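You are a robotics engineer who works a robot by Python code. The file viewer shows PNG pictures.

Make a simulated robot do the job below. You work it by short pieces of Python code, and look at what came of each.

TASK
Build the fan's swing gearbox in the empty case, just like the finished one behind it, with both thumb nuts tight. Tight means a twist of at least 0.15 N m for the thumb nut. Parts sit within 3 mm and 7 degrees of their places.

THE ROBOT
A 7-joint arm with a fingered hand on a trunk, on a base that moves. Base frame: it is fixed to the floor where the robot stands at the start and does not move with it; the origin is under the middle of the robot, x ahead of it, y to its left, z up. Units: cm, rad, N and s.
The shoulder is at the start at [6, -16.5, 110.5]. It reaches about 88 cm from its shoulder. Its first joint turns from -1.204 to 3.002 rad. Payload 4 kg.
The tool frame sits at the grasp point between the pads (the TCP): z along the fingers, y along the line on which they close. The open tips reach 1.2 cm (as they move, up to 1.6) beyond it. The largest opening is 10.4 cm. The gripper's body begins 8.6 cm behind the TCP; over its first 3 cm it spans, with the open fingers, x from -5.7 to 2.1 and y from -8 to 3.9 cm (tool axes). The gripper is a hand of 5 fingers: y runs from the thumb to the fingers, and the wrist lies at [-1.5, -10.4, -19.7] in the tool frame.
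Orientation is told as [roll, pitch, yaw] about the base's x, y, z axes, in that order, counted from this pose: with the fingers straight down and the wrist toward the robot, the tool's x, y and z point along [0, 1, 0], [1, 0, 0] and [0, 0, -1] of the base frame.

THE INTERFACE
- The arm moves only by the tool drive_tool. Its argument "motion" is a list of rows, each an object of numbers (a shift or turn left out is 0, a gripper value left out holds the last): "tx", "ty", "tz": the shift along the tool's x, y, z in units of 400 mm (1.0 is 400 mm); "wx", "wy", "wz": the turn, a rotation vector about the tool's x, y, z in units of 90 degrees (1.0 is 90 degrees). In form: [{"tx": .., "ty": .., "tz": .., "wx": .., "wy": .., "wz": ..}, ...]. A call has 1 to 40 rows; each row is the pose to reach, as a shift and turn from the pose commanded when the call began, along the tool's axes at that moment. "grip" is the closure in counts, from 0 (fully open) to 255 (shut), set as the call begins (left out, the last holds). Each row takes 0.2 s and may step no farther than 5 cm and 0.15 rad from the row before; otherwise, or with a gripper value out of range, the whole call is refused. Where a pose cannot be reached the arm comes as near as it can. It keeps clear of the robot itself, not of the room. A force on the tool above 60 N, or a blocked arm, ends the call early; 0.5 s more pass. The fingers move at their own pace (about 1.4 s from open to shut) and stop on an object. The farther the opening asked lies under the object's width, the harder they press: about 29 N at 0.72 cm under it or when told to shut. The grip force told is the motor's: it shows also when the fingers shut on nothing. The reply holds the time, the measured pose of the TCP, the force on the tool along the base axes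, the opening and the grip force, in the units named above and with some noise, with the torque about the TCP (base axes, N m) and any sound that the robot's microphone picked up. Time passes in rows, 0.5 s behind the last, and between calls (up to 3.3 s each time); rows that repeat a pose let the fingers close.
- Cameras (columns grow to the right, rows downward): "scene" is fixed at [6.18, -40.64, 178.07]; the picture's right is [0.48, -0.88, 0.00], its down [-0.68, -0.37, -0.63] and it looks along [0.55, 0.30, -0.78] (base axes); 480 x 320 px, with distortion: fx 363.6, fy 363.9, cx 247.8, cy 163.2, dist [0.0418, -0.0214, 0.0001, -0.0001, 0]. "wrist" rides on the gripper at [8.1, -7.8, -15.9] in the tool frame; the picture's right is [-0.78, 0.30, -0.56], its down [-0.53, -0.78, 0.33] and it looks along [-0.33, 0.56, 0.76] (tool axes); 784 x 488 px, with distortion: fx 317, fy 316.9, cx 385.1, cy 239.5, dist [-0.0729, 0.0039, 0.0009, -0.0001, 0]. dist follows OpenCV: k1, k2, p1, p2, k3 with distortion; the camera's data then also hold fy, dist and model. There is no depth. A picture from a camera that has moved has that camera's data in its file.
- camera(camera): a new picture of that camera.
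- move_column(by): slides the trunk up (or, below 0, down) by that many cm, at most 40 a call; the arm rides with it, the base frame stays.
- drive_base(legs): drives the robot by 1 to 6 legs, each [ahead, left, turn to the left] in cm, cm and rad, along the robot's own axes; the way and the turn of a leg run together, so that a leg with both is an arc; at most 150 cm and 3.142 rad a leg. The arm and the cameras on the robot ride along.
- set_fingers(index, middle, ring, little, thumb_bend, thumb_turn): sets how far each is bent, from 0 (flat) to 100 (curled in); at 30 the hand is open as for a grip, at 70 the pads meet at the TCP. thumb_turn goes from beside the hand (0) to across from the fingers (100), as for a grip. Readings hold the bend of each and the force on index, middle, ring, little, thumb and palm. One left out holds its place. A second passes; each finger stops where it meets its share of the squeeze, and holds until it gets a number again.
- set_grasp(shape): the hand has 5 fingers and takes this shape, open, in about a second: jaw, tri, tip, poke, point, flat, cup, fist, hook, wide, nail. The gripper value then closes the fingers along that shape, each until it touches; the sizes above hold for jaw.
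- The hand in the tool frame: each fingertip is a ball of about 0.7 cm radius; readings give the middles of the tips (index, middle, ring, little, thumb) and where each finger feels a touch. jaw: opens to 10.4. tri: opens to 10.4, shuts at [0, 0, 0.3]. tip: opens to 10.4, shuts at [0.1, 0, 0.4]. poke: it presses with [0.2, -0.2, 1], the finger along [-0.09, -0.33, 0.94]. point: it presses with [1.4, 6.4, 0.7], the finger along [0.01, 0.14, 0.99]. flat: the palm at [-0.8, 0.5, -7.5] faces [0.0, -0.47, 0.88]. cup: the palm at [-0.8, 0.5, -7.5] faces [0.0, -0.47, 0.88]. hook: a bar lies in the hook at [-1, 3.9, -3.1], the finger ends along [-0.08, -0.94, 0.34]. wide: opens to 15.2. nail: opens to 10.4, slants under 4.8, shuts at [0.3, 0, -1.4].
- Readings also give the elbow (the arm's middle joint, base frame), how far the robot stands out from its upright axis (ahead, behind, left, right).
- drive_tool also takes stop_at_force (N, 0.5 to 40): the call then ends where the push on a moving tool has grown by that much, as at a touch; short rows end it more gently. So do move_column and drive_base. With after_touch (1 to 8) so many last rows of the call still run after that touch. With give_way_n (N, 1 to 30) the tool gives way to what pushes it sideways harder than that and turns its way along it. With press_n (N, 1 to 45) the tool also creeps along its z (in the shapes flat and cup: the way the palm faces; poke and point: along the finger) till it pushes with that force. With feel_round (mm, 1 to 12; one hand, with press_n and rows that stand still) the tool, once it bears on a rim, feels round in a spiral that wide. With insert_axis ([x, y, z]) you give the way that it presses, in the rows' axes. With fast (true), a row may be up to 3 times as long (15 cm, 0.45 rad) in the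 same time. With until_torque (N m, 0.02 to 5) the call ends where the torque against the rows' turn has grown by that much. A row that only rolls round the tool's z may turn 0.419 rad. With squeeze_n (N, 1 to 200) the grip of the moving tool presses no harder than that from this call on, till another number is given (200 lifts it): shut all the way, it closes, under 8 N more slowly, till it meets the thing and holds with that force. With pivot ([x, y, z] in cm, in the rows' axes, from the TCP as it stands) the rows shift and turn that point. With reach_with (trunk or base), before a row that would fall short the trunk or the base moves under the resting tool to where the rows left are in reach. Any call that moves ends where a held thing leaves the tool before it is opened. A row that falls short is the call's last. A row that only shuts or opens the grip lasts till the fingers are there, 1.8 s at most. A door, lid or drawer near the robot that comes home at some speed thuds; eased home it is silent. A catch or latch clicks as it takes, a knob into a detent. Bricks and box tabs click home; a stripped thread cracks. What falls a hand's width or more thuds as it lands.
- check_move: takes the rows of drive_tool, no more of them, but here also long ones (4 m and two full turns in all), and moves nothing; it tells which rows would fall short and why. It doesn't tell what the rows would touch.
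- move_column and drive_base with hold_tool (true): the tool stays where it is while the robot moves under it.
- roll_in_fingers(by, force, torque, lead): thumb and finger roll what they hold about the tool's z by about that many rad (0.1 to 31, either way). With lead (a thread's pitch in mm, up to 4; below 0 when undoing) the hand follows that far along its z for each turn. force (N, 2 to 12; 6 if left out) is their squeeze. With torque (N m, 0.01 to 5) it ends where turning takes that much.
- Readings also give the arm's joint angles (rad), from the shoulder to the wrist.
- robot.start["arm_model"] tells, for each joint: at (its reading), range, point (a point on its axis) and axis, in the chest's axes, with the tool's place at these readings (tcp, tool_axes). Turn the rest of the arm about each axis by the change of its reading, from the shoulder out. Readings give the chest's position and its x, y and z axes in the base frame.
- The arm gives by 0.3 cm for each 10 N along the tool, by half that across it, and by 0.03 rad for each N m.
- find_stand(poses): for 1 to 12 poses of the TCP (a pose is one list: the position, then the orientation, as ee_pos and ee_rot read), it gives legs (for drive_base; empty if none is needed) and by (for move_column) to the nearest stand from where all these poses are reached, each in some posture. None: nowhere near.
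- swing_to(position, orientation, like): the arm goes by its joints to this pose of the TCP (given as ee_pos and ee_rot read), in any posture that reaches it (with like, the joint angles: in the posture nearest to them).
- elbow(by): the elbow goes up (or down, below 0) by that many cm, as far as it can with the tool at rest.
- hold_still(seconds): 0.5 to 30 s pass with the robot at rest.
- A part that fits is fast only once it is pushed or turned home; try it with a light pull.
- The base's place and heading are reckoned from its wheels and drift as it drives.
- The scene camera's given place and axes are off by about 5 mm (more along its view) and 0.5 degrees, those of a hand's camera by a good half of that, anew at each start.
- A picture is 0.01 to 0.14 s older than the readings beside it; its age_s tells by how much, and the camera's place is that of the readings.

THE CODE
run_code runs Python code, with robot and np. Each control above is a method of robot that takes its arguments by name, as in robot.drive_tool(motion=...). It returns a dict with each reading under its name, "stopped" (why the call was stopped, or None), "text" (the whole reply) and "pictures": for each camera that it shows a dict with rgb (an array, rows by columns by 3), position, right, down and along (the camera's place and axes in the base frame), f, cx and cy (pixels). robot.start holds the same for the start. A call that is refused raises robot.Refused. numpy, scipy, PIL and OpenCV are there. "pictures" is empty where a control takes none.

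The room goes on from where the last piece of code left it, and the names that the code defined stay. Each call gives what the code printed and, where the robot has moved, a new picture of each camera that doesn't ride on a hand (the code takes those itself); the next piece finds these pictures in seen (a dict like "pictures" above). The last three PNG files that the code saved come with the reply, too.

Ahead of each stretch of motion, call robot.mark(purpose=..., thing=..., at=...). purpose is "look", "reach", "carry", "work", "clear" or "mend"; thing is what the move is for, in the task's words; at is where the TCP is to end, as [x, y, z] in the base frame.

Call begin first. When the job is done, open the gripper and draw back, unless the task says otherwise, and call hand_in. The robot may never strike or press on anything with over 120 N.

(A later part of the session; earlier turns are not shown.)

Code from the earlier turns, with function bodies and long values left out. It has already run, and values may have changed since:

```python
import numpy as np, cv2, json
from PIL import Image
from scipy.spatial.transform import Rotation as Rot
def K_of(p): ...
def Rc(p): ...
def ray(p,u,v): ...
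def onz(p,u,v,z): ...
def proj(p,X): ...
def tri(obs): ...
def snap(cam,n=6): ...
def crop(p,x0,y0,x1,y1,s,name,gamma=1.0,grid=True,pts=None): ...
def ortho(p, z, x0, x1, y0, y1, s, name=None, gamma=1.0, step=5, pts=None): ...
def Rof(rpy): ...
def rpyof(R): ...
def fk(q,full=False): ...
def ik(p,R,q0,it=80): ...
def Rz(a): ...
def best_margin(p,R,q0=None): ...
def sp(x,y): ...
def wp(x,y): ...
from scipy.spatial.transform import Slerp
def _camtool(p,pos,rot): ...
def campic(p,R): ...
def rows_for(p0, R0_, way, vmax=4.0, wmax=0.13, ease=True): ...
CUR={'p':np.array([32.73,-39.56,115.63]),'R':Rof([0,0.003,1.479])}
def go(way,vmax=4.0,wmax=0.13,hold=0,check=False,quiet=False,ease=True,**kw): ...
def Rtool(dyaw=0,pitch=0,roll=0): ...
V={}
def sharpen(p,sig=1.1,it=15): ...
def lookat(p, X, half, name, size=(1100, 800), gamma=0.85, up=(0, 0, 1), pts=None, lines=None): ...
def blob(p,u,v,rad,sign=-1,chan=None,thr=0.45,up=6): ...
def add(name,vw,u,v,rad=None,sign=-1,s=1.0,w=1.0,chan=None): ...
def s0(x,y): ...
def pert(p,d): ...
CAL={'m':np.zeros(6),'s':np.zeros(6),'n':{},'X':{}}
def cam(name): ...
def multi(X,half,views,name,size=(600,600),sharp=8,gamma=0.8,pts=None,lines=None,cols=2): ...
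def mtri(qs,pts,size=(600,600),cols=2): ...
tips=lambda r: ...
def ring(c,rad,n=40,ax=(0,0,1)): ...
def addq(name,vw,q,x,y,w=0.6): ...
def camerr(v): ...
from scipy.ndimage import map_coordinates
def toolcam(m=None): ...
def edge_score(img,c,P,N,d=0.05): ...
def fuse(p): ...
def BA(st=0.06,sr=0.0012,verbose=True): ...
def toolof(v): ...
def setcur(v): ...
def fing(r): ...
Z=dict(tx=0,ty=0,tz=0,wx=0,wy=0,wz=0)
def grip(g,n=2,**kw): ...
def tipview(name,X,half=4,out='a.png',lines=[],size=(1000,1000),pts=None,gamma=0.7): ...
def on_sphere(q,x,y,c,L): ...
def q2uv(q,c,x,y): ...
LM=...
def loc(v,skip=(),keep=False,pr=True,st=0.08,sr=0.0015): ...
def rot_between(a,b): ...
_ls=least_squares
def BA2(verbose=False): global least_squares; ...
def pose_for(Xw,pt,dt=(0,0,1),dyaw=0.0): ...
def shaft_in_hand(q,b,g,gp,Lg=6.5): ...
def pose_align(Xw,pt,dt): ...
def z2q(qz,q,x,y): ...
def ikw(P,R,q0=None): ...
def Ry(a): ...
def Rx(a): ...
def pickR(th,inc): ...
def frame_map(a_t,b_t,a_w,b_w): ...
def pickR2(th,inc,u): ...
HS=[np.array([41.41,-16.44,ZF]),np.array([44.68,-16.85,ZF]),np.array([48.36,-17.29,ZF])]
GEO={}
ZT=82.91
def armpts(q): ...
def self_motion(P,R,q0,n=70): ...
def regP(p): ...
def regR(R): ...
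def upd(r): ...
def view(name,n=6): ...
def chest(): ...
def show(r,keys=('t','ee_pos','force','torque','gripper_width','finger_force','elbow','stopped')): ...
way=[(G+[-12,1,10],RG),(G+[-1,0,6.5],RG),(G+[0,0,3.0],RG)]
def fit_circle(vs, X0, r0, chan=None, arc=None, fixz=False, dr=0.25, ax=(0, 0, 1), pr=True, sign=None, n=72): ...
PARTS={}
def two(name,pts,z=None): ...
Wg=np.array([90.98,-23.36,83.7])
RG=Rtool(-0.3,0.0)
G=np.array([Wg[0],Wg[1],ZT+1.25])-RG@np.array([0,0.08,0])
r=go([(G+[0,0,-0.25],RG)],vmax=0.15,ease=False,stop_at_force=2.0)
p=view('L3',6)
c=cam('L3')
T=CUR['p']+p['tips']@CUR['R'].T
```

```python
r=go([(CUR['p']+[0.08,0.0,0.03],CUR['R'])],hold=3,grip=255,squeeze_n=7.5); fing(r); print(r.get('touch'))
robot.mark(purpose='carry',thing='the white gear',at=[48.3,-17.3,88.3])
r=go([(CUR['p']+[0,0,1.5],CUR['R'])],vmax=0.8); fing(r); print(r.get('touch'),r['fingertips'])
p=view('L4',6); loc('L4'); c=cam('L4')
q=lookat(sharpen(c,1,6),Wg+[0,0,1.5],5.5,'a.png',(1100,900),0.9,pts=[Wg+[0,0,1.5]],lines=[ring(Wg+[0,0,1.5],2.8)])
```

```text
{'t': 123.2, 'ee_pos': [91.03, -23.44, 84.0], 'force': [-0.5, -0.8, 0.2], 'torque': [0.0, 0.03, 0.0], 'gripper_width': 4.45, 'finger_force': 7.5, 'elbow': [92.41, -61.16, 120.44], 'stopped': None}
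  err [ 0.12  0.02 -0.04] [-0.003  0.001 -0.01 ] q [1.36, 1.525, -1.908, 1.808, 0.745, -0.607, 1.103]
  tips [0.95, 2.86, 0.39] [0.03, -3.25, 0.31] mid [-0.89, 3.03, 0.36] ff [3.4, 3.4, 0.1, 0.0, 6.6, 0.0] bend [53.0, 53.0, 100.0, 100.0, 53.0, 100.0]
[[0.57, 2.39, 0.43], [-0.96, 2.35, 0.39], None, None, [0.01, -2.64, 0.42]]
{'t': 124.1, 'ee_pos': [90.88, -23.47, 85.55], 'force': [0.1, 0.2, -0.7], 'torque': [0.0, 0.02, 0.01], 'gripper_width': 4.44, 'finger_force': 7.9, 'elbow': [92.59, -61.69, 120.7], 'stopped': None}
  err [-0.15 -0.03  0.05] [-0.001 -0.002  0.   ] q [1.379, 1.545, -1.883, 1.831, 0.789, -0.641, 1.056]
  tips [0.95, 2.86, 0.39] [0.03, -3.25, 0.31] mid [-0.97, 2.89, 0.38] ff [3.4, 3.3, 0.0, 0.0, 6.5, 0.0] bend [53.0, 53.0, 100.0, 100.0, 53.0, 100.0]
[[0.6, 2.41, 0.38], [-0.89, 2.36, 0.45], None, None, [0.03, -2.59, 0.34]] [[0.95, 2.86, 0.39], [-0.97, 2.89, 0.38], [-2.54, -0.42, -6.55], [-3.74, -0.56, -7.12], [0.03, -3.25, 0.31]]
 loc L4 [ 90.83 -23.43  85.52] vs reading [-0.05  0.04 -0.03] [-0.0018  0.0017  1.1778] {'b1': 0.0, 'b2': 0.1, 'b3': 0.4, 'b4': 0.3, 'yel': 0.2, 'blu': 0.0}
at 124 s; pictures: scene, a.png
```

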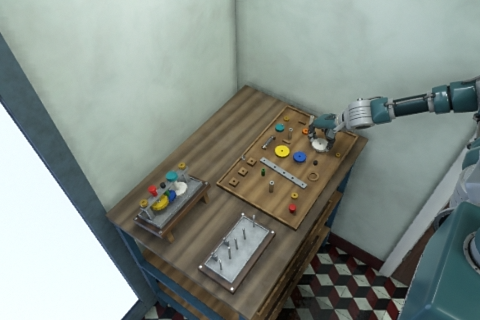

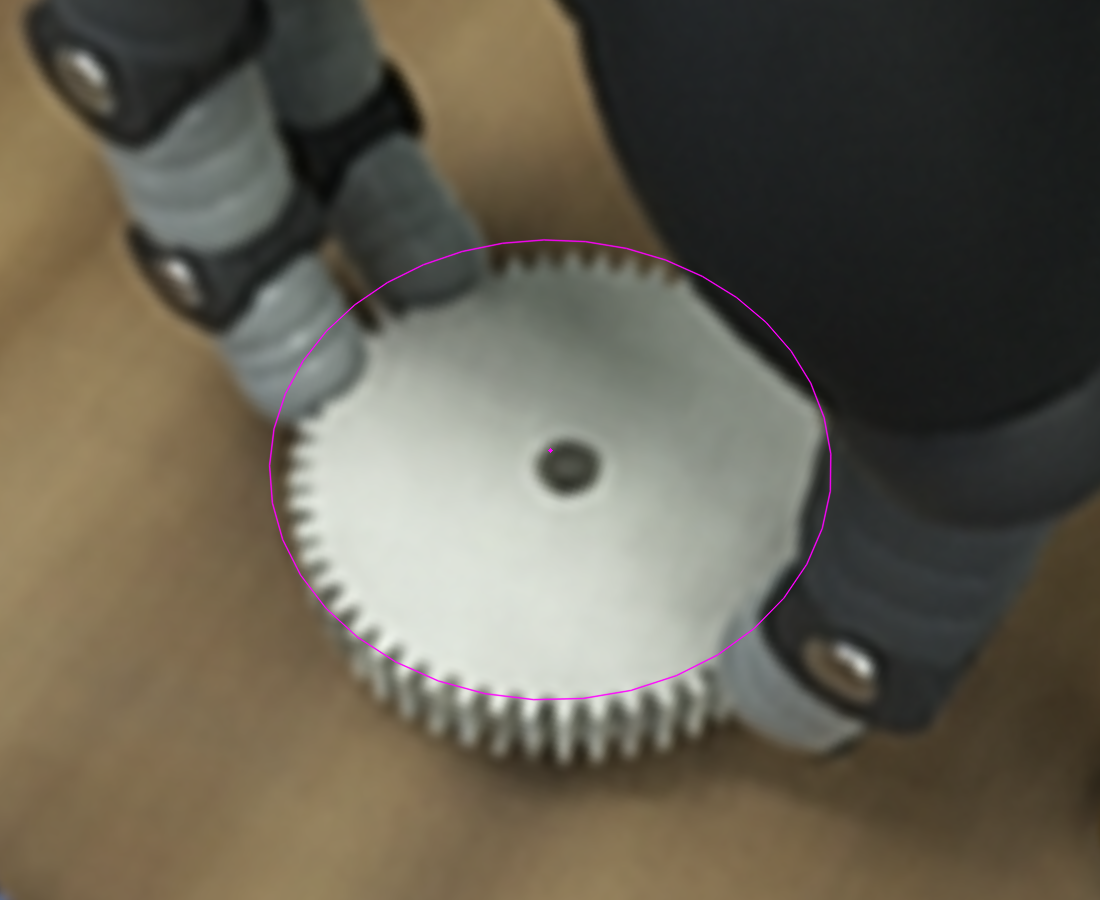

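```python
def in_tool_plane(q,x,y,zt):
    o=CUR['R'].T@(np.array(q['position'])-CUR['p']); d=CUR['R'].T@ray(q,x,y); return o+d*(zt-o[2])/d[2]
HT=in_tool_plane(q,568,467,0.33); print(HT)
RPl=Rtool(0.55,0); T3=np.array([47.88,-17.19,90.85]); th=0.8
P=T3+[0,0,th+0.45]-RPl@HT
r=go([(CUR['p']+[-3,0.5,5],CUR['R']),(P+[14,-1,3.5],Rtool(0.4)),(P+[2,0,2.2],RPl),(P,RPl)],vmax=3.5); fing(r); print(r.get('touch'))
p=view('L5',8); loc('L5',keep=True); c=cam('L5'); Hw=CUR['p']+CUR['R']@HT; print(Hw)
q=lookat(sharpen(c,1,6),T3+[0,0,-1],6,'a.png',(1100,1100),0.9,pts=[Hw,T3,HS[2],GEO['t2'],GEO['t1']],lines=[ring(Hw,2.8)])
```

```text
[-0.08642647 -0.14367317  0.33      ]
{'t': 127.5, 'ee_pos': [47.71, -17.14, 92.41], 'force': [0.4, -0.3, -1.4], 'torque': [-0.02, 0.01, 0.03], 'gripper_width': 4.44, 'finger_force': 7.0, 'elbow': [82.63, -37.54, 118.48], 'stopped': None}
  err [-0.03 -0.04 -0.02] [ 0.001 -0.    -0.003] q [1.457, 0.763, -1.758, 2.093, 0.81, -0.981, 1.023]
  tips [0.95, 2.86, 0.39] [0.03, -3.25, 0.31] mid [-0.97, 2.89, 0.38] ff [3.2, 3.2, 0.0, 0.0, 6.3, 0.0] bend [53.0, 53.0, 100.0, 100.0, 53.0, 100.0]
[[0.57, 2.39, 0.35], [-0.88, 2.37, 0.33], None, None, [0.02, -2.61, 0.4]]
 loc L5 [ 47.68 -17.11  92.3 ] vs reading [-0.03  0.03 -0.11] [-0.0018 -0.0011  2.0301] {'cFL': 0.1, 'cFR': 0.1, 's1b': 0.1, 's2b': 0.0, 's3b': 0.1}
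[ 47.81955287 -17.20403071  91.9712614 ]
at 128 s; pictures: scene, a.png
```

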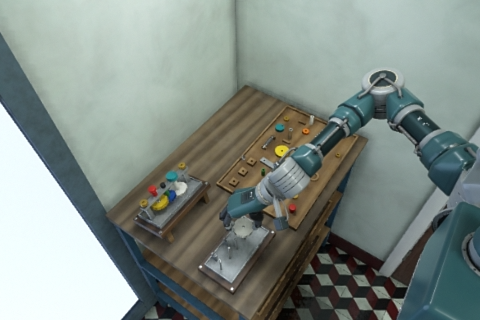

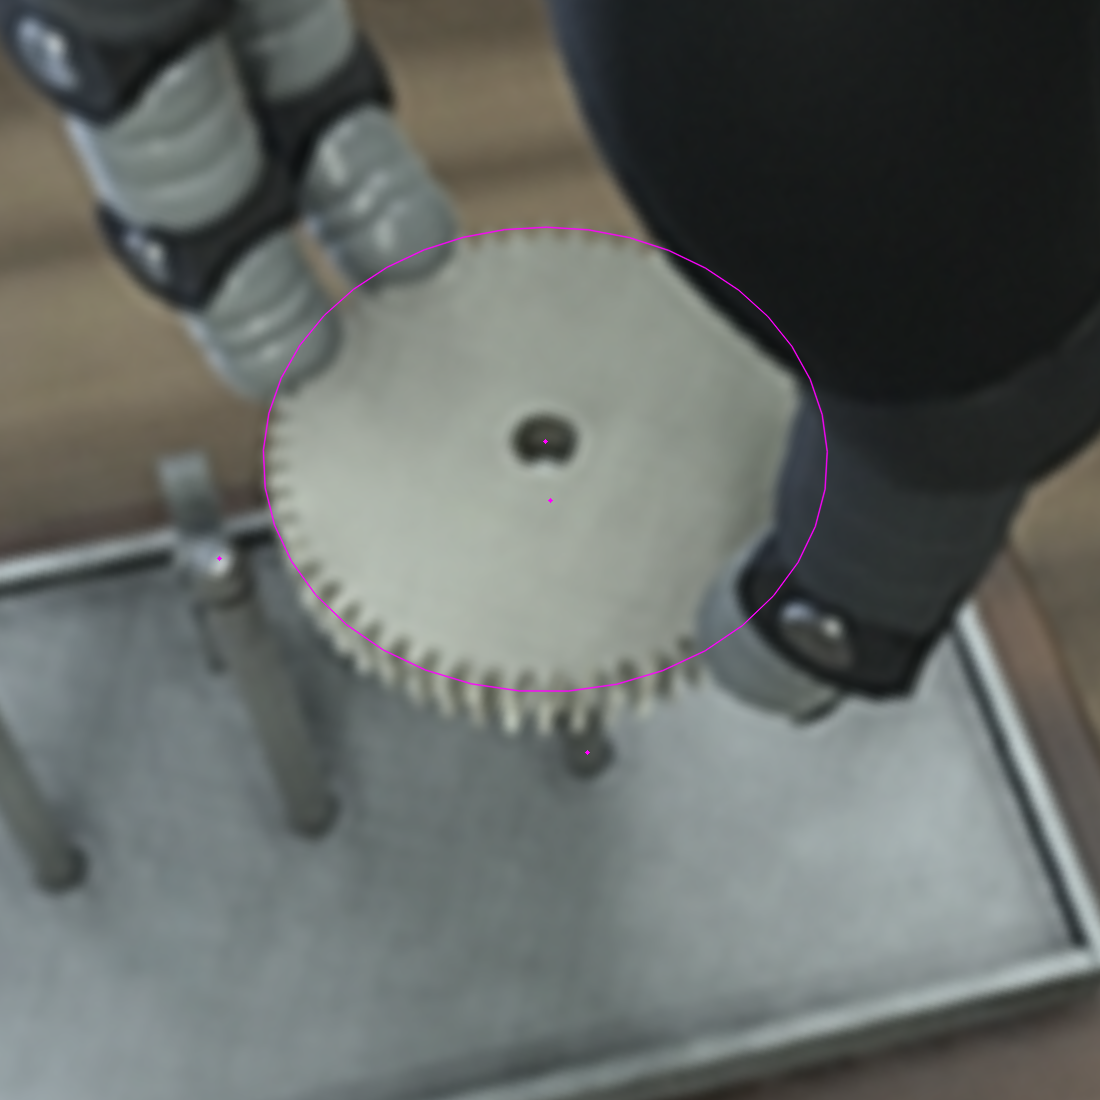

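```python
robot.mark(purpose='work',thing='the white gear',at=[48.2,-17.2,88.3])
R=CUR['R']; P=np.array([T3[0],T3[1],Hw[2]])-R@HT
r=go([(P+[0,0,-0.15],R),(P+[0,0,-1.7],R)],vmax=0.3,ease=False,stop_at_force=2.5); fing(r)
p=view('L6',6); loc('L6'); c=cam('L6'); Hw=CUR['p']+CUR['R']@HT; print(Hw)
q=lookat(sharpen(c,1,6),T3+[0,0,-1],5,'a.png',(800,800),0.9,pts=[Hw],lines=[ring(Hw,2.8)])
```

```text
{'t': 129.1, 'ee_pos': [47.84, -17.05, 90.59], 'force': [-0.3, -0.1, -1.2], 'torque': [0.03, 0.06, 0.0], 'gripper_width': 4.44, 'finger_force': 7.0, 'elbow': [82.92, -37.34, 117.6], 'stopped': None}
  err [ 0.1   0.05 -0.01] [ 0.     0.001 -0.003] q [1.417, 0.761, -1.766, 2.075, 0.763, -0.96, 1.031]
  tips [0.95, 2.86, 0.39] [0.03, -3.25, 0.31] mid [-0.97, 2.89, 0.38] ff [3.2, 3.3, 0.0, 0.0, 6.3, 0.1] bend [53.0, 53.0, 100.0, 100.0, 53.0, 100.0]
 loc L6 [ 47.81 -17.09  90.56] vs reading [-0.03 -0.04 -0.03] [-0.0013 -0.0019  2.0284] {'cFL': 0.1, 'cFR': 0.0}
[ 47.9482348  -17.17815379  90.23307715]
at 129 s; pictures: scene, a.png
```

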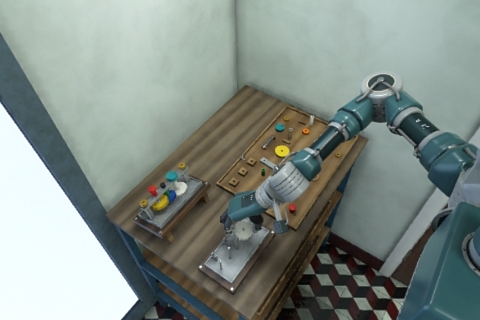

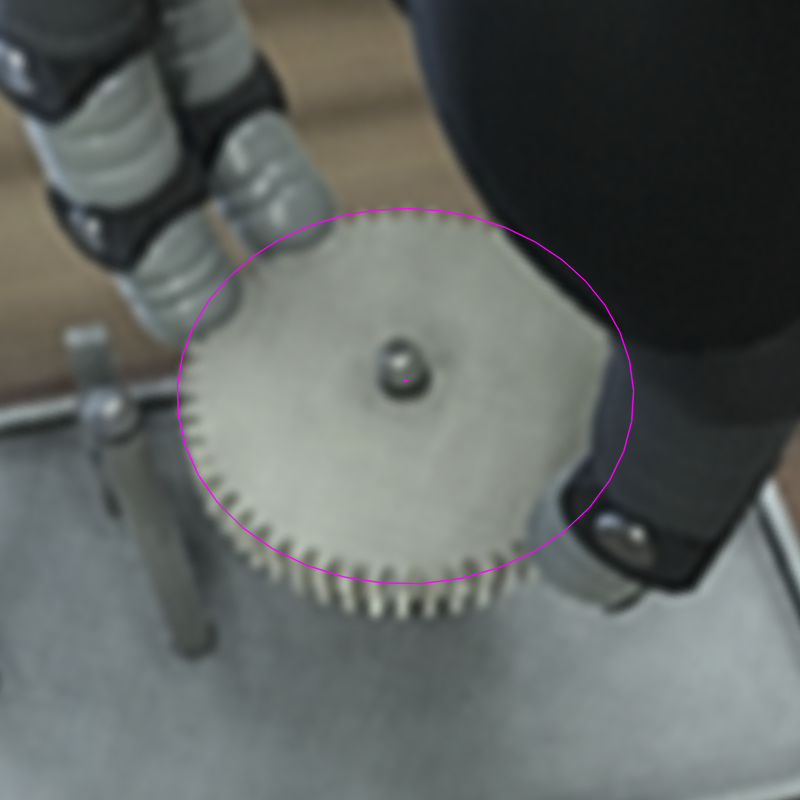

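```python
P=np.array([HS[2][0],HS[2][1],87.25])-R@HT
r=go([(P+[0,0,2.0],R),(P,R)],vmax=0.5,ease=False,stop_at_force=3.5); fing(r)
robot.mark(purpose='clear',thing='the white gear',at=[52,-18,95])
r=grip(112,2)
r=go([(CUR['p']+[0,0,4.8],R),(CUR['p']+[4,-1,8],Rtool(0.45))],vmax=2.6); 
p=view('L7',8); loc('L7',keep=True); c=cam('L7')
q=lookat(sharpen(c,1,6),HS[2]+[-2,0,2],7,'a.png',(1100,900),0.9,pts=[h+[0,0,6.15] for h in HS],lines=[ring(HS[2]+[0,0,0.8],2.8)])
```

```text
{'t': 131.0, 'ee_pos': [48.4, -17.27, 87.6], 'force': [0.7, 0.4, -0.8], 'torque': [0.0, -0.01, 0.0], 'gripper_width': 4.44, 'finger_force': 7.9, 'elbow': [82.66, -37.64, 116.13], 'stopped': None}
  err [ 0.18 -0.07  0.02] [ 0.     0.001 -0.003] q [1.37, 0.761, -1.805, 2.046, 0.686, -0.915, 1.056]
  tips [0.95, 2.86, 0.39] [0.03, -3.25, 0.31] mid [-0.97, 2.89, 0.38] ff [3.1, 3.3, 0.1, 0.1, 6.3, 0.0] bend [53.0, 53.0, 100.0, 100.0, 53.0, 100.0]
{'t': 132.7, 'ee_pos': [48.41, -17.22, 87.65], 'force': [-0.2, 0.3, -0.6], 'torque': [0.02, 0.01, -0.05], 'gripper_width': 6.02, 'finger_force': 0.1, 'elbow': [82.66, -37.64, 116.13], 'stopped': None}
  tips [0.86, 3.68, 0.44] [0.01, -3.83, 0.3] mid [-0.9, 3.6, 0.39] ff [0.0, 0.1, 0.1, 0.0, 0.0, 0.0] bend [47.0, 47.0, 95.0, 96.0, 46.0, 100.0]
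{'t': 134.8, 'ee_pos': [52.35, -18.21, 95.49], 'force': [-0.4, 0.2, 0.9], 'torque': [0.02, 0.0, 0.01], 'gripper_width': 5.99, 'finger_force': 0.1, 'elbow': [85.61, -40.55, 120.45], 'stopped': None}
  err [-0.05  0.06 -0.11] [0.    0.    0.005] q [1.522, 0.902, -1.74, 2.185, 0.873, -1.028, 1.031]
 loc L7 [ 52.22 -18.26  95.58] vs reading [-0.13 -0.05  0.09] [-0.0012 -0.      1.936 ] {'cFL': 0.0, 'cFR': 0.1, 'b1': 0.1, 'b2': 0.1, 'b3': 0.1, 's3b': 0.1}
at 135 s; pictures: scene, a.png
```

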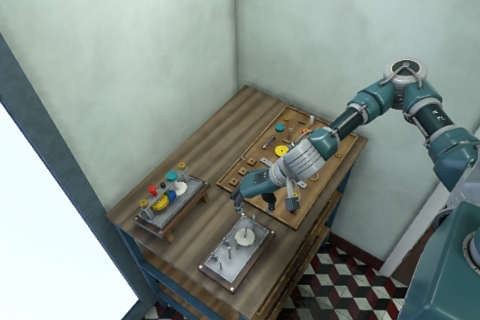

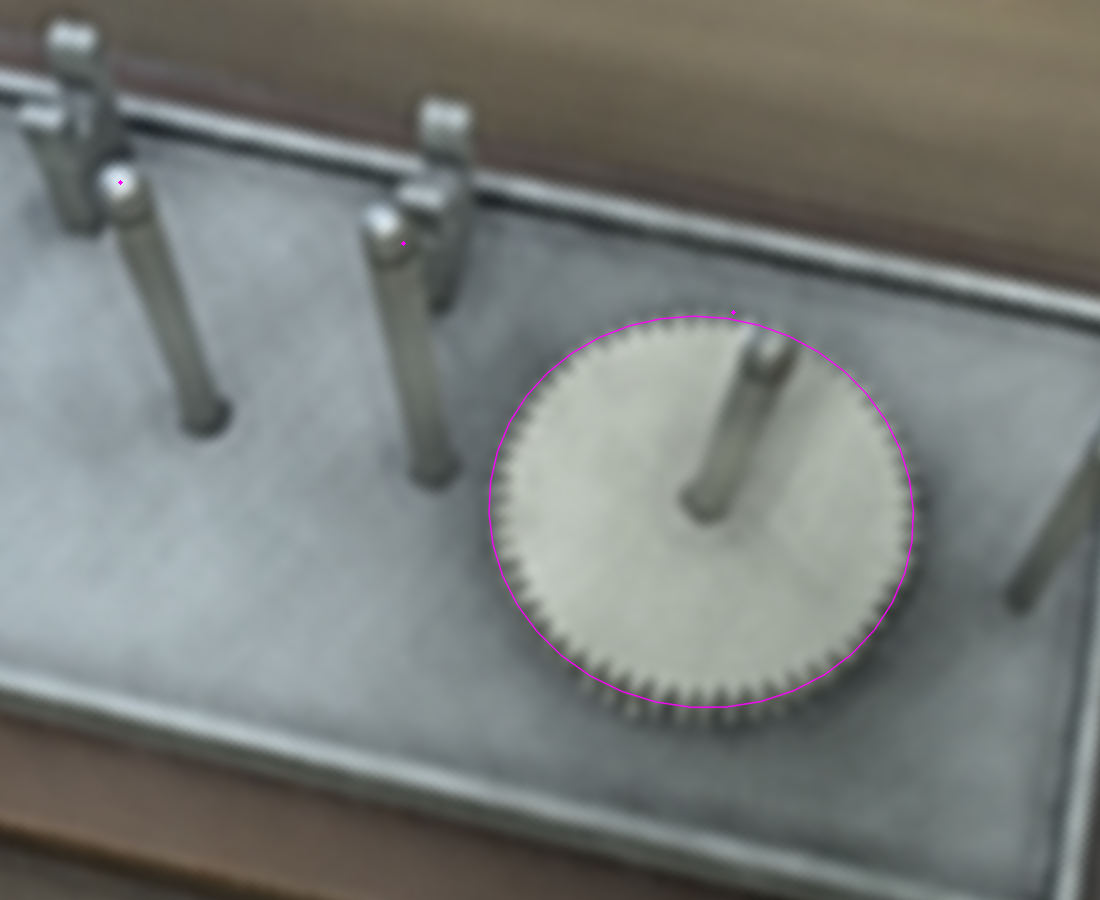

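```python
ZTOP=90.78
def top_of(q,x,y): return onz(q,x,y,ZTOP)
TOPS=[top_of(q,121,182),top_of(q,383,217),top_of(q,769,342)]; print(np.round(TOPS,2))
def g_for(half):  # grip count for tip middles at +-half
    return int(round(np.clip(255*(1-(2*half-1.4)/10.4),0,255)))
def hover(name,X,R,zh,g,via=None,half=4.5,rad=None,vmax=3.5,thing=None,zg=None,off=(0,0,0)):
    G=np.array([X[0],X[1],zh])-R@np.array(off,float)
    robot.mark(purpose='reach',thing=thing,at=[round(float(G[0]),1),round(float(G[1]),1),round(float(zg if zg else zh),1)])
    d=CUR['p']-G; d[2]=0; n=np.linalg.norm(d); d/=n
    way=(via or [])+[(G+d*min(7,n*0.5)+[0,0,max(4.5,93.2-zh)],R),(G+d*1.0+[0,0,2.2],R),(G,R)]
    r=go(way,vmax=vmax,grip=g); fing(r)
    p=view(name,8); loc(name); c=cam(name)
    return lookat(sharpen(c,1,6),np.array(X)+[0,0,0.5],half,'a.png',(1000,900),0.85,pts=[X],lines=[ring(X,rad)] if rad else None)
Bl=np.array([83.13,-19.41,84.52]); RG=Rtool(0.6); LM.pop('blu')
q=hover('N1',Bl,RG,86.8,g_for(3.25),rad=2.2,thing='the blue double gear',zg=84.5)
print(fit_circle(['N1','L2'],Bl,2.1,chan=(-1,0,1),arc=lambda c:c<0.3))
```

```text
[[ 41.43 -16.44  90.78]
 [ 44.41 -16.55  90.78]
 [ 48.78 -17.61  90.78]]
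{'t': 137.4, 'ee_pos': [83.28, -19.33, 86.95], 'force': [0.6, 1.0, 0.1], 'torque': [0.02, 0.01, 0.0], 'gripper_width': 5.05, 'finger_force': 0.1, 'elbow': [91.96, -56.85, 119.99], 'stopped': None}
  err [0.15 0.08 0.15] [-0.003  0.002 -0.006] q [1.391, 1.408, -1.824, 1.648, 1.883, -0.564, -0.602]
  tips [0.94, 3.35, 0.32] [0.07, -3.36, 0.35] mid [-0.94, 3.37, 0.46] ff [0.0, 0.0, 0.0, 0.1, 0.0, 0.0] bend [50.0, 50.0, 95.0, 96.0, 52.0, 100.0]
 loc N1 [ 83.26 -19.44  86.94] vs reading [-0.02 -0.11 -0.01] [0.0031 0.0015 2.0759] {'b1': 0.1, 'b2': 0.1, 'b3': 0.3, 'b4': 0.1, 'b5': 0.1, 'ora': 0.7, 's1b': 0.2, 's2b': 0.2, 's3b': 0.2}
  circle [ 83.12 -19.56  84.67] r 2.13 med res 0.013
(array([ 83.11805436, -19.55709769,  84.67489034]), np.float64(2.1272609250972496))
at 137 s; pictures: scene, a.png
```

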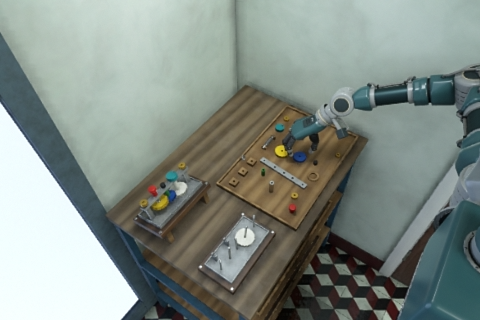

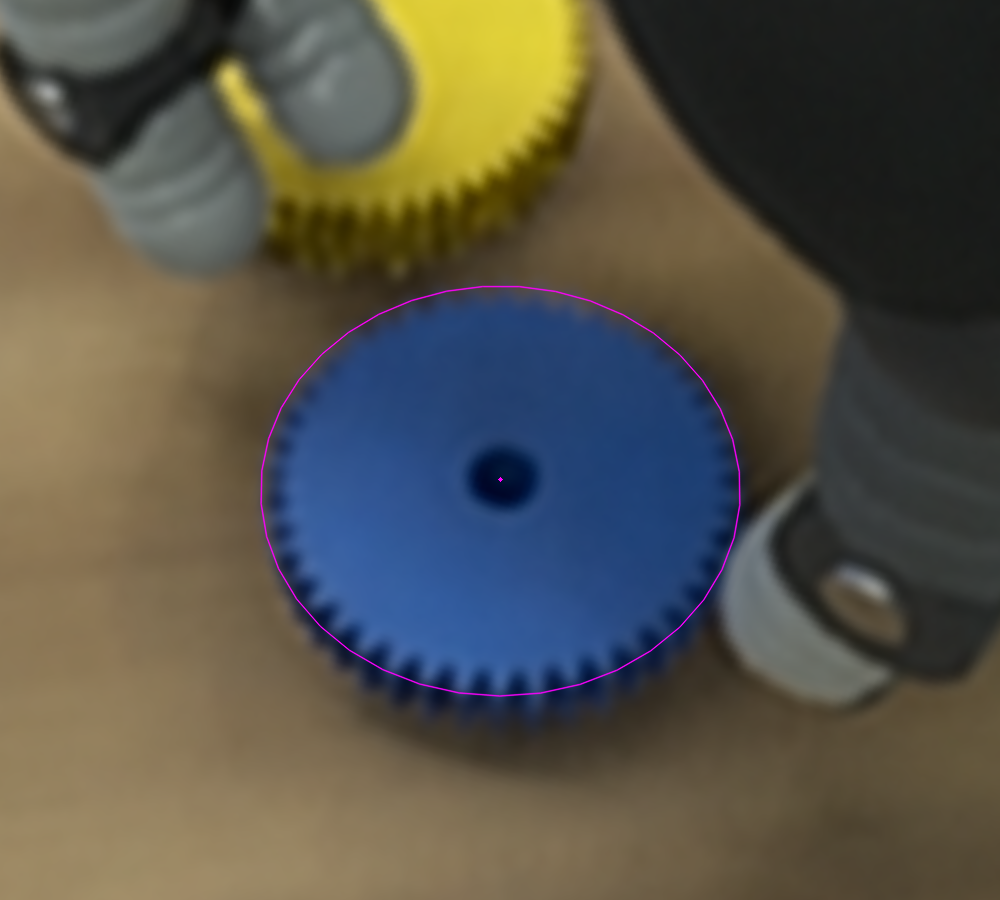

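```python
def grab(name,X,ztcp,sq,off=(-0.03,-0.1,0),lift=1.5,half=4.0,rad=None,R=None,guard=3.0,g=None,hold=3):
    R=CUR['R'] if R is None else R
    G=np.array([X[0],X[1],ztcp])-R@np.array(off,float)
    kw={} if g is None else dict(grip=g)
    r=go([(G+[0,0,0.6],R),(G,R)],vmax=0.5,stop_at_force=guard,**kw)
    if r['stopped']: fing(r); print(r.get('touch')); return None
    r=robot.drive_tool(motion=[Z]*hold,grip=255,squeeze_n=sq); CUR['r']=r; fing(r); print(r.get('touch'))
    p0=CUR['p'].copy()
    r=go([(CUR['p']+[0,0,lift],CUR['R'])],vmax=0.8,quiet=True); fing(r); print(r.get('touch'),r['stopped'])
    p=view(name,8); loc(name); c=cam(name); Xn=np.array(X)+[0,0,CUR['p'][2]-ztcp]
    return lookat(sharpen(c,1,6),Xn,half,'a.png',(1000,900),0.85,pts=[Xn],lines=[ring(Xn,rad)] if rad else None)
Bl=np.array([83.14,-19.46,84.58])
q=grab('N2',Bl,84.58,7.5,rad=2.2,R=RG,g=g_for(3.05))
```

```text
{'t': 139.3, 'ee_pos': [83.02, -19.38, 84.68], 'force': [-0.9, -0.8, 0.5], 'torque': [0.0, -0.01, -0.01], 'gripper_width': 4.6, 'finger_force': 0.0, 'elbow': [92.0, -55.96, 119.62], 'stopped': None}
  err [-0.05  0.01  0.1 ] [-0.    -0.006  0.003] q [1.339, 1.377, -1.831, 1.621, 1.899, -0.506, -0.637]
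  tips [0.9, 2.17, 0.46] [-0.03, -2.66, 0.35] mid [-0.76, 2.25, 0.33] ff [4.3, 3.2, 0.1, 0.1, 6.8, 0.0] bend [58.0, 58.0, 99.0, 100.0, 56.0, 100.0]
[[0.78, 1.75, 0.54], [-0.68, 1.82, 0.39], None, None, [-0.17, -2.12, 0.35]]
  tips [0.9, 2.17, 0.46] [-0.03, -2.66, 0.35] mid [-0.76, 2.25, 0.33] ff [4.4, 3.1, 0.0, 0.0, 6.8, 0.1] bend [58.0, 58.0, 100.0, 100.0, 56.0, 100.0]
[[0.68, 1.62, 0.51], [-0.66, 1.76, 0.45], None, None, [-0.1, -2.15, 0.27]] None
 loc N2 [ 82.91 -19.39  86.05] vs reading [-0.2  -0.08  0.01] [-0.004   0.0028  2.0845] {'b1': 0.2, 'b2': 0.1, 'b3': 0.3, 'b4': 0.1, 'b5': 0.1, 'ora': 1.0, 's1b': 0.1, 's2b': 0.3, 's3b': 0.2}
at 142 s; pictures: scene, a.png
```

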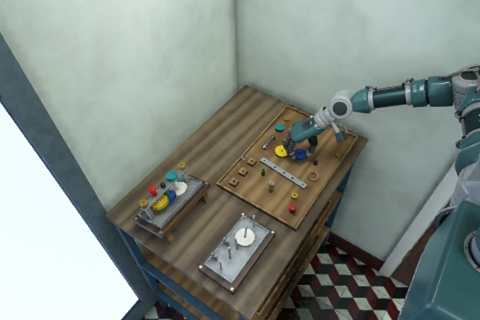

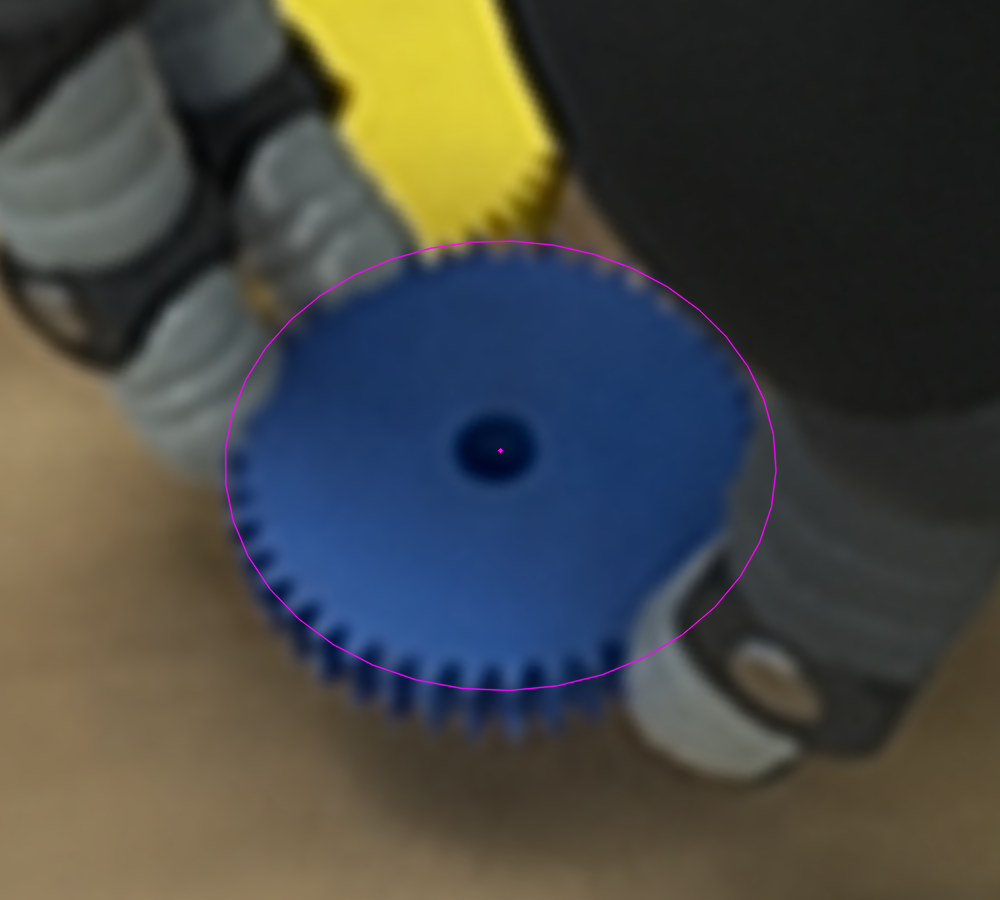

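```python
def carry(name,HT,top,th,R,thing,zend,gap=0.45,rad=None,half=5,side=1,vmax=3.5,keep=True):
    P=np.array([top[0],top[1],top[2]+0.1+th+gap])-R@HT
    robot.mark(purpose='carry',thing=thing,at=[round(float(P[0]),1),round(float(P[1]),1),round(float(zend),1)])
    d=P-CUR['p']; d[2]=0; d/=np.linalg.norm(d)
    Rm=Slerp([0,1],Rot.from_matrix([CUR['R'],R]))(0.8).as_matrix()
    r=go([(CUR['p']+d*2.5+[0,0,5],CUR['R']),(P-d*12+[0,0,2.8],Rm),(P-d*2+[0,0,1.8],R),(P,R)],vmax=vmax); fing(r); print(r.get('touch'))
    p=view(name,8); loc(name,keep=keep); c=cam(name); Hw=CUR['p']+CUR['R']@HT; print('hole top',np.round(Hw,2),'target',np.round(top,2))
    return lookat(sharpen(c,1,6),np.array(top)+[0,0,0.3],half,'a.png',(1000,1000),0.85,pts=[Hw]+list(TOPS),lines=[ring(Hw,rad)] if rad else None)
HT=in_tool_plane(q,495,449,0.0); print(HT)
q=carry('N3',HT,TOPS[1],1.7,Rtool(0.55),'the blue double gear',88.7,rad=2.15)
```

```text
[-0.14724339 -0.14368609  0.        ]
{'t': 145.7, 'ee_pos': [44.31, -16.42, 93.12], 'force': [0.3, -0.6, 0.1], 'torque': [0.0, -0.01, 0.01], 'gripper_width': 3.25, 'finger_force': 7.5, 'elbow': [79.98, -34.74, 118.94], 'stopped': None}
  err [0.1  0.07 0.09] [-0.     0.001 -0.001] q [1.511, 0.661, -1.768, 2.061, 0.843, -1.014, 1.082]
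  tips [0.98, 2.21, 0.3] [-0.09, -2.62, 0.31] mid [-0.87, 2.29, 0.39] ff [3.8, 2.7, 0.1, 0.0, 6.6, 0.0] bend [59.0, 58.0, 100.0, 100.0, 57.0, 100.0]
[[0.8, 1.64, 0.45], [-0.75, 1.86, 0.45], None, None, [-0.2, -2.08, 0.32]]
 loc N3 [ 44.37 -16.43  93.07] vs reading [ 0.06 -0.01 -0.05] [ 0.0007 -0.0012  2.0316] {'cFL': 0.1, 'mFL': 0.1, 's1b': 0.2, 's2b': 0.0, 's3b': 0.0}
hole top [ 44.57 -16.49  93.07] target [ 44.41 -16.55  90.78]
at 146 s; pictures: scene, a.png
```

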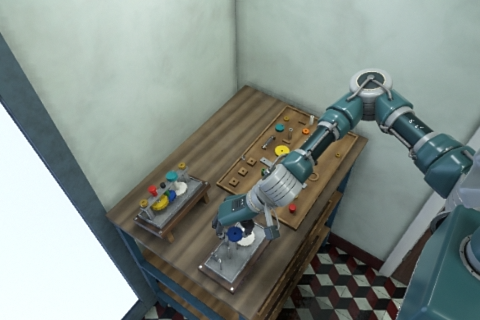

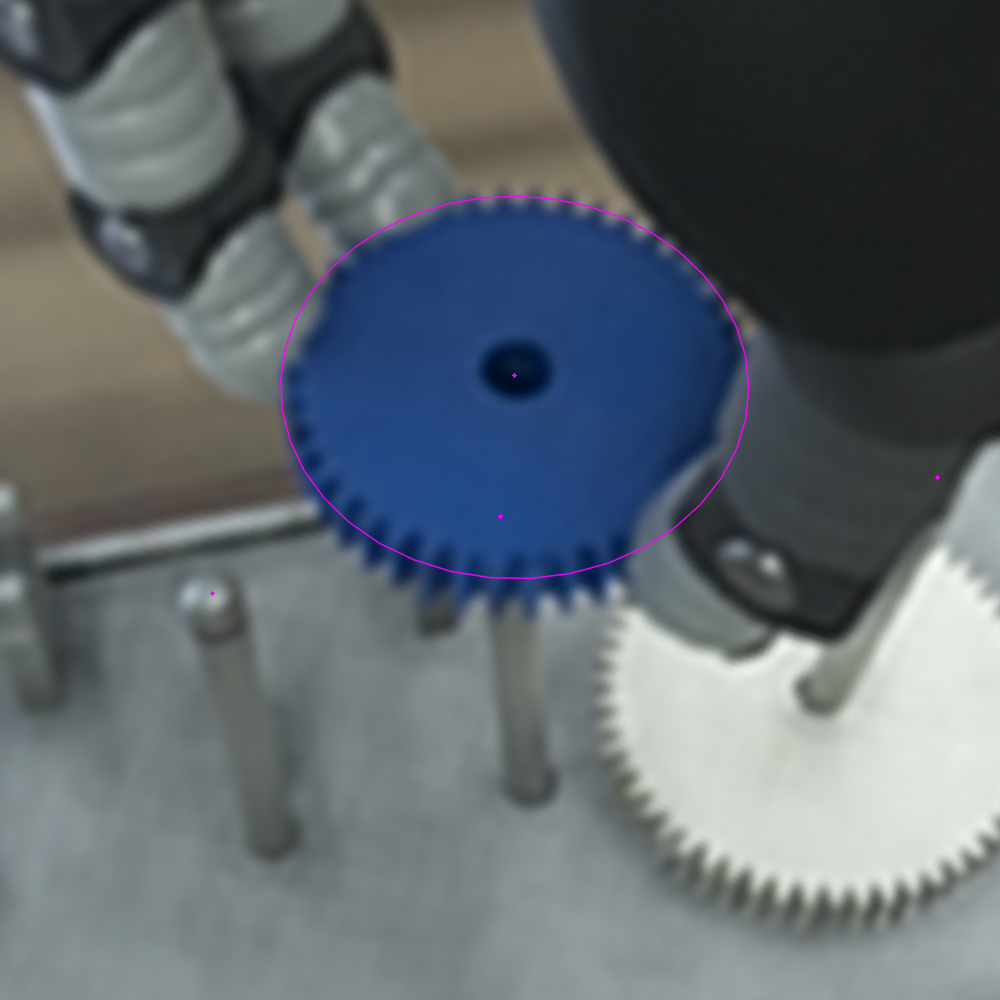

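```python
def thread(name,HT,top,base,th,zbot,guard=2.5,rad=None,half=5):
    # bring the part's bore over the tip, then onto the hole's axis, down to bottom height zbot
    R=CUR['R']; robot.mark(purpose='work',thing=CUR.get('thing'),at=np.round(np.array([base[0],base[1],zbot+th])-R@HT,1).tolist())
    z0=(CUR['p']+R@HT)[2]-th
    f=lambda xy,z:(np.array([xy[0],xy[1],z+th])-R@HT,R)
    r=go([f(top,min(z0,top[2]+0.4)),f(top,top[2]-0.45),f(base,top[2]-1.3),f(base,zbot)],vmax=0.33,ease=False,stop_at_force=guard); fing(r)
    p=view(name,6); loc(name); c=cam(name); Hw=CUR['p']+CUR['R']@HT; print('hole top',np.round(Hw,2))
    return lookat(sharpen(c,1,6),Hw,half,'a.png',(900,900),0.85,pts=[Hw],lines=[ring(Hw,rad)] if rad else None)
HT=in_tool_plane(q,517,370,-0.03); print(HT); CUR['thing']='the blue double gear'
q=thread('N4',HT,(TOPS[1]+GEO['t2'])/2,HS[1],1.7,87.1,rad=2.15)
```

```text
[-0.19392729 -0.13497229 -0.03      ]
{'t': 148.8, 'ee_pos': [44.47, -16.85, 88.74], 'force': [0.0, -0.3, 0.4], 'torque': [-0.01, 0.02, 0.03], 'gripper_width': 3.24, 'finger_force': 7.9, 'elbow': [79.92, -35.09, 116.3], 'stopped': None}
  err [ 0.02 -0.03 -0.03] [0.    0.002 0.   ] q [1.414, 0.651, -1.792, 2.028, 0.723, -0.981, 1.11]
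  tips [0.88, 2.28, 0.44] [0.03, -2.59, 0.27] mid [-0.87, 2.29, 0.39] ff [3.7, 3.8, 0.1, 0.1, 6.5, 0.1] bend [58.0, 58.0, 100.0, 100.0, 56.0, 100.0]
 loc N4 [ 44.43 -16.78  88.77] vs reading [-0.04  0.07  0.03] [ 0.0026 -0.0021  2.0294] {'cFL': 0.1, 'mFL': 0.1}
hole top [ 44.66 -16.81  88.8 ]
at 149 s; pictures: scene, a.png
```

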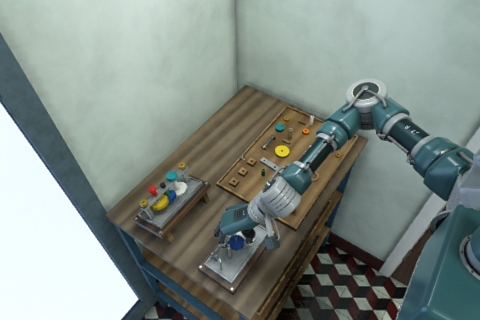

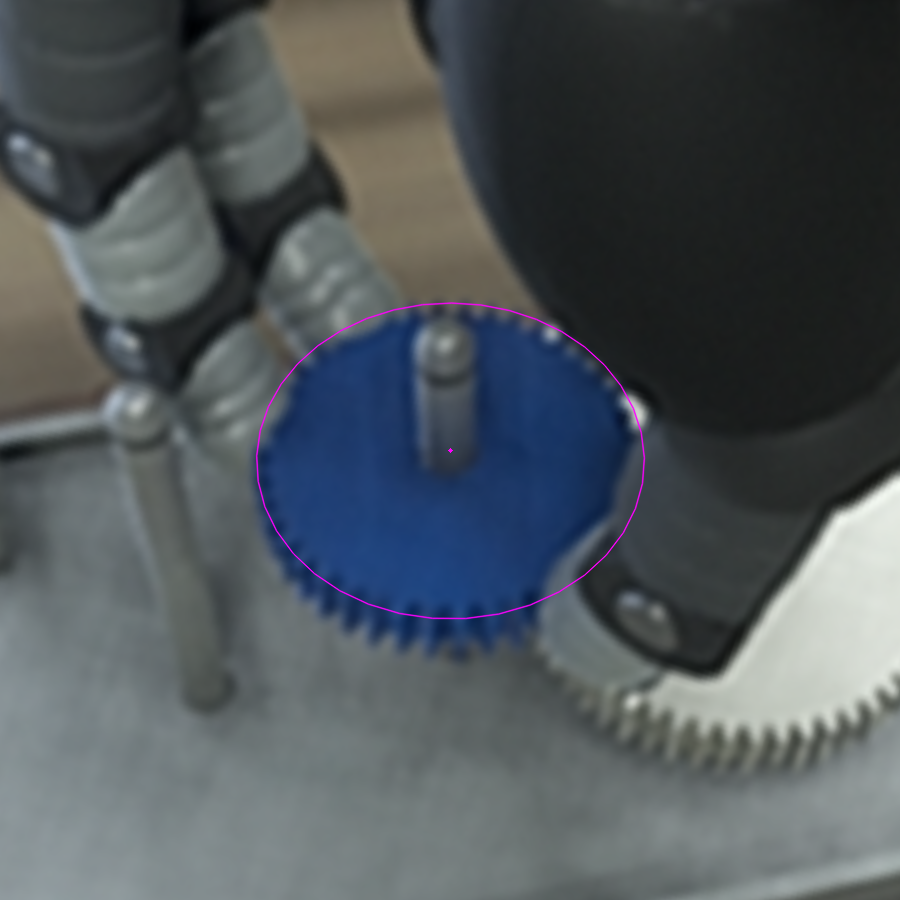

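```python
def release(name,g,thing,up=4.0,end=(4,-1,7),dy=0.4,lines=None,X=None,half=7):
    robot.mark(purpose='clear',thing=thing,at=np.round(CUR['p']+np.array(end),1).tolist())
    r=robot.drive_tool(motion=[Z]*2,grip=g); CUR['r']=r; show(r,('gripper_width','force','stopped'))
    r=go([(CUR['p']+[0,0,up],CUR['R']),(CUR['p']+np.array(end,float),Rtool(dy))],vmax=2.6)
    p=view(name,8); loc(name,keep=True); c=cam(name)
    return lookat(sharpen(c,1,6),HS[1]+[0,0,2.5] if X is None else X,half,'a.png',(1200,900),0.85,pts=[np.r_[h[:2],ZTOP] for h in HS],lines=lines)
q=release('N5',g_for(3.0),'the blue double gear',end=(6,-2,7),dy=0.25,lines=[ring(HS[1]+[0,0,1.7],2.15),ring(HS[2]+[0,0,0.8],2.8)])
```

```text
{'gripper_width': 4.62, 'force': [0.4, -0.1, 0.3], 'stopped': None}
{'t': 152.1, 'ee_pos': [50.46, -18.7, 95.73], 'force': [0.3, 0.4, 0.2], 'torque': [0.0, 0.05, 0.03], 'gripper_width': 4.62, 'finger_force': 0.1, 'elbow': [84.14, -38.11, 119.99], 'stopped': None}
  err [ 0.03  0.08 -0.04] [-0.002 -0.003  0.002] q [1.56, 0.799, -1.733, 2.227, 0.829, -1.239, 1.328]
 loc N5 [ 50.33 -18.72  95.79] vs reading [-0.13 -0.02  0.06] [-0.0037  0.0029  1.7331] {'cFL': 0.0, 'cFR': 0.0, 'b1': 0.0, 'b2': 0.2, 'b3': 0.1, 'b4': 0.0, 'yel': 0.1}
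at 152 s; pictures: scene, a.png
```

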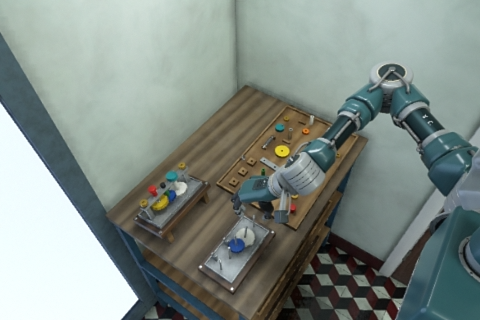

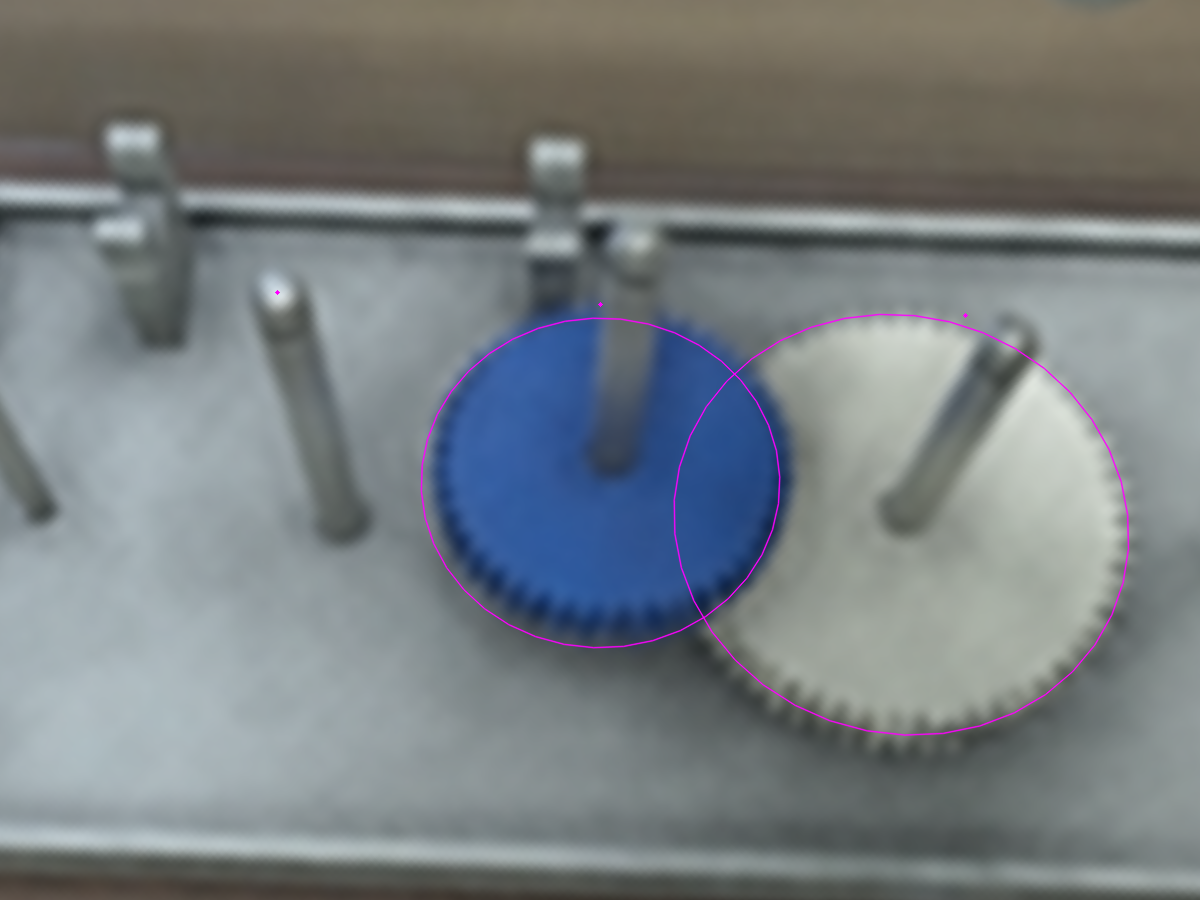

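```python
V['S8']=snap('scene',24)
qs=multi(HS[1]+[0,0,3],6,['N5','S8'],'a.png',(800,700),gamma=0.9,pts=None)
bb=blob(V['S8'],*proj(cam('S8'),HS[1]+[0.1,0.2,1.7])[0],12,1,chan=(-1,0,1)); print(bb)
```

```text
(236.49523883742015, 245.674111036832)
at 152 s; pictures: a.png
```

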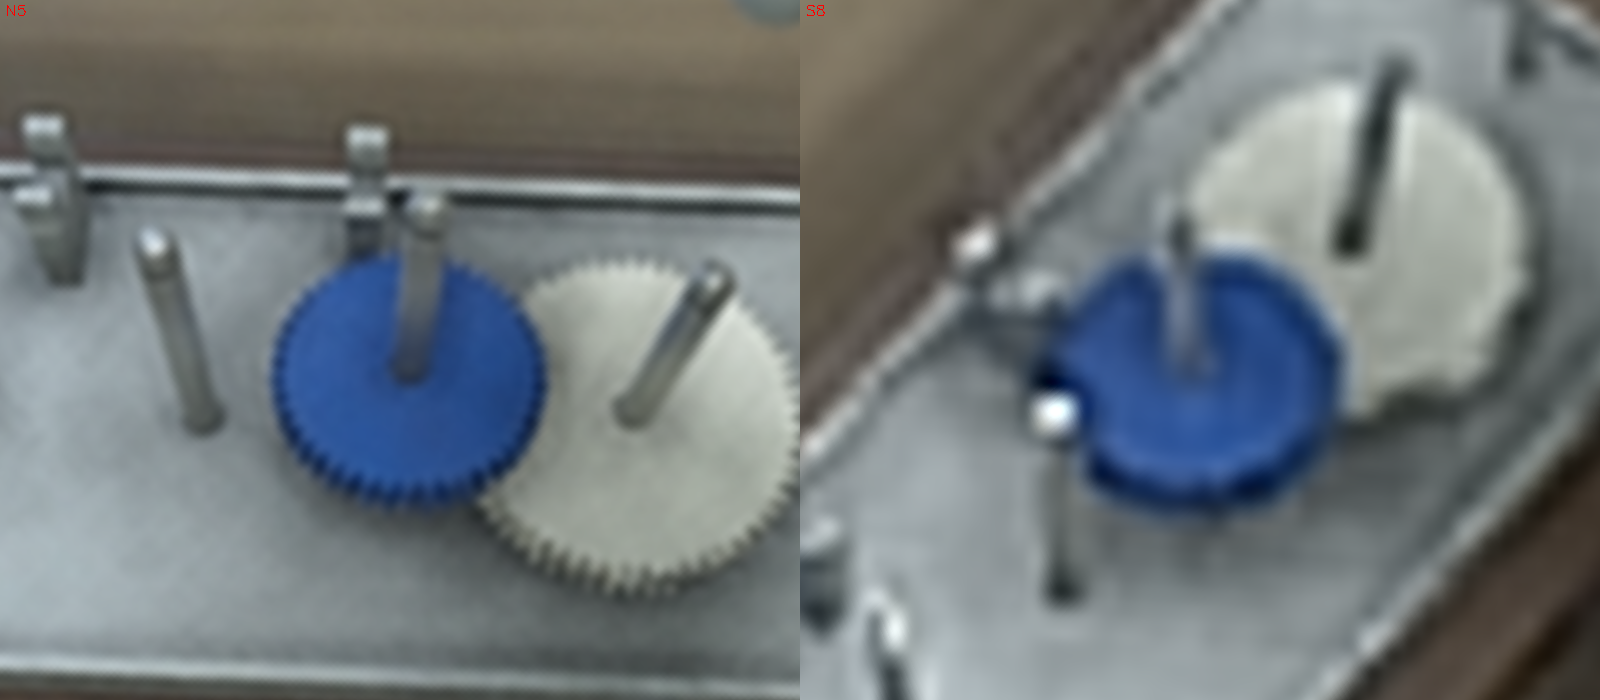

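```python
sz=(800,700)
for k,p_ in {'blue':[(409,370),(1194,366)],'t2':[(427,205),(1179,208)],'t3':[(716,277),(1396,72)],'t1':[(153,241),(1054,410)],'white':[(633,413),(1350,241)]}.items():
    X,e=mtri(qs,p_,sz); print(k,np.round(X,2),e)
fit_circle(['N5','S8'],HS[1]+[0.1,0.2,1.7],2.1,chan=(-1,0,1),arc=lambda c:c<0.3,sign=-1,dr=0.35)
```

```text
blue [ 44.85 -16.66  86.5 ] 2.2
t2 [ 45.1  -16.24  90.92] 0.6
t3 [ 48.71 -17.75  91.03] 4.3
t1 [ 41.41 -16.4   90.8 ] 1.4
white [ 48.42 -17.28  85.43] 0.1
  circle [ 44.82 -16.64  86.23] r 2.10 med res 0.011
at 152 s; pictures: none, as the robot has not moved
```

```python
TOPS[1]=np.array([45.08,-16.2,ZTOP]); TOPS[2]=np.array([48.76,-17.65,ZTOP])
a=ortho(sharpen(cam('L2'),1,4),83.5,80,110,-36,-2,30,None,0.8,step=2)
Image.fromarray(a).save('a.png')
a=ortho(sharpen(cam('S8'),0.7,6),82.9,80,112,-38,0,28,'b.png',0.8,step=2)
Bu=np.array([90.32,-30.32,83.85])
for dy in(-0.7,-1.0,-1.3):
    R=Rtool(dy); rows=rows_for(CUR['p'],CUR['R'],[(Bu+[-7,2,9],R),(Bu+[0,0,0.2],R)],9,0.25,False); print(dy,robot.check_move(motion=rows)['text'][:300]); b=ikw(Bu,R); print(b)
```

```text
-0.7 every row is in reach
fingertips at the last pose, as now bent (base frame): [[91.9, -27.8, 83.6], [93.2, -29.0, 83.6], [91.6, -32.8, 89.5], [92.2, -33.7, 90.2], [88.2, -32.7, 83.7]]
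(np.float64(0.46627031196082225), array([ 0.48576492,  1.64767295, -1.11363504,  2.04699969,  0.51722447, -0.89553506,  1.68060796]))
-1.0 every row is in reach
fingertips at the last pose, as now bent (base frame): [[92.7, -28.4, 83.6], [93.5, -29.9, 83.6], [90.9, -33.1, 89.5], [91.2, -34.1, 90.2], [87.6, -31.9, 83.7]]
(np.float64(0.4657516039332119), array([ 0.42185668,  1.5597458 , -0.98385971,  2.0475184 ,  0.56803729, -1.17876484,  1.86846847]))
-1.3 every row is in reach
fingertips at the last pose, as now bent (base frame): [[93.2, -29.2, 83.6], [93.6, -30.8, 83.6], [90.1, -33.1, 89.5], [90.1, -34.2, 90.2], [87.3, -31.0, 83.7]]
(np.float64(0.505205466451423), array([ 0.70472315,  1.46864342, -1.20631313,  2.00806453,  0.64944482, -1.42239299,  2.06175827]))
at 152 s; pictures: scene, a.png, b.png
```

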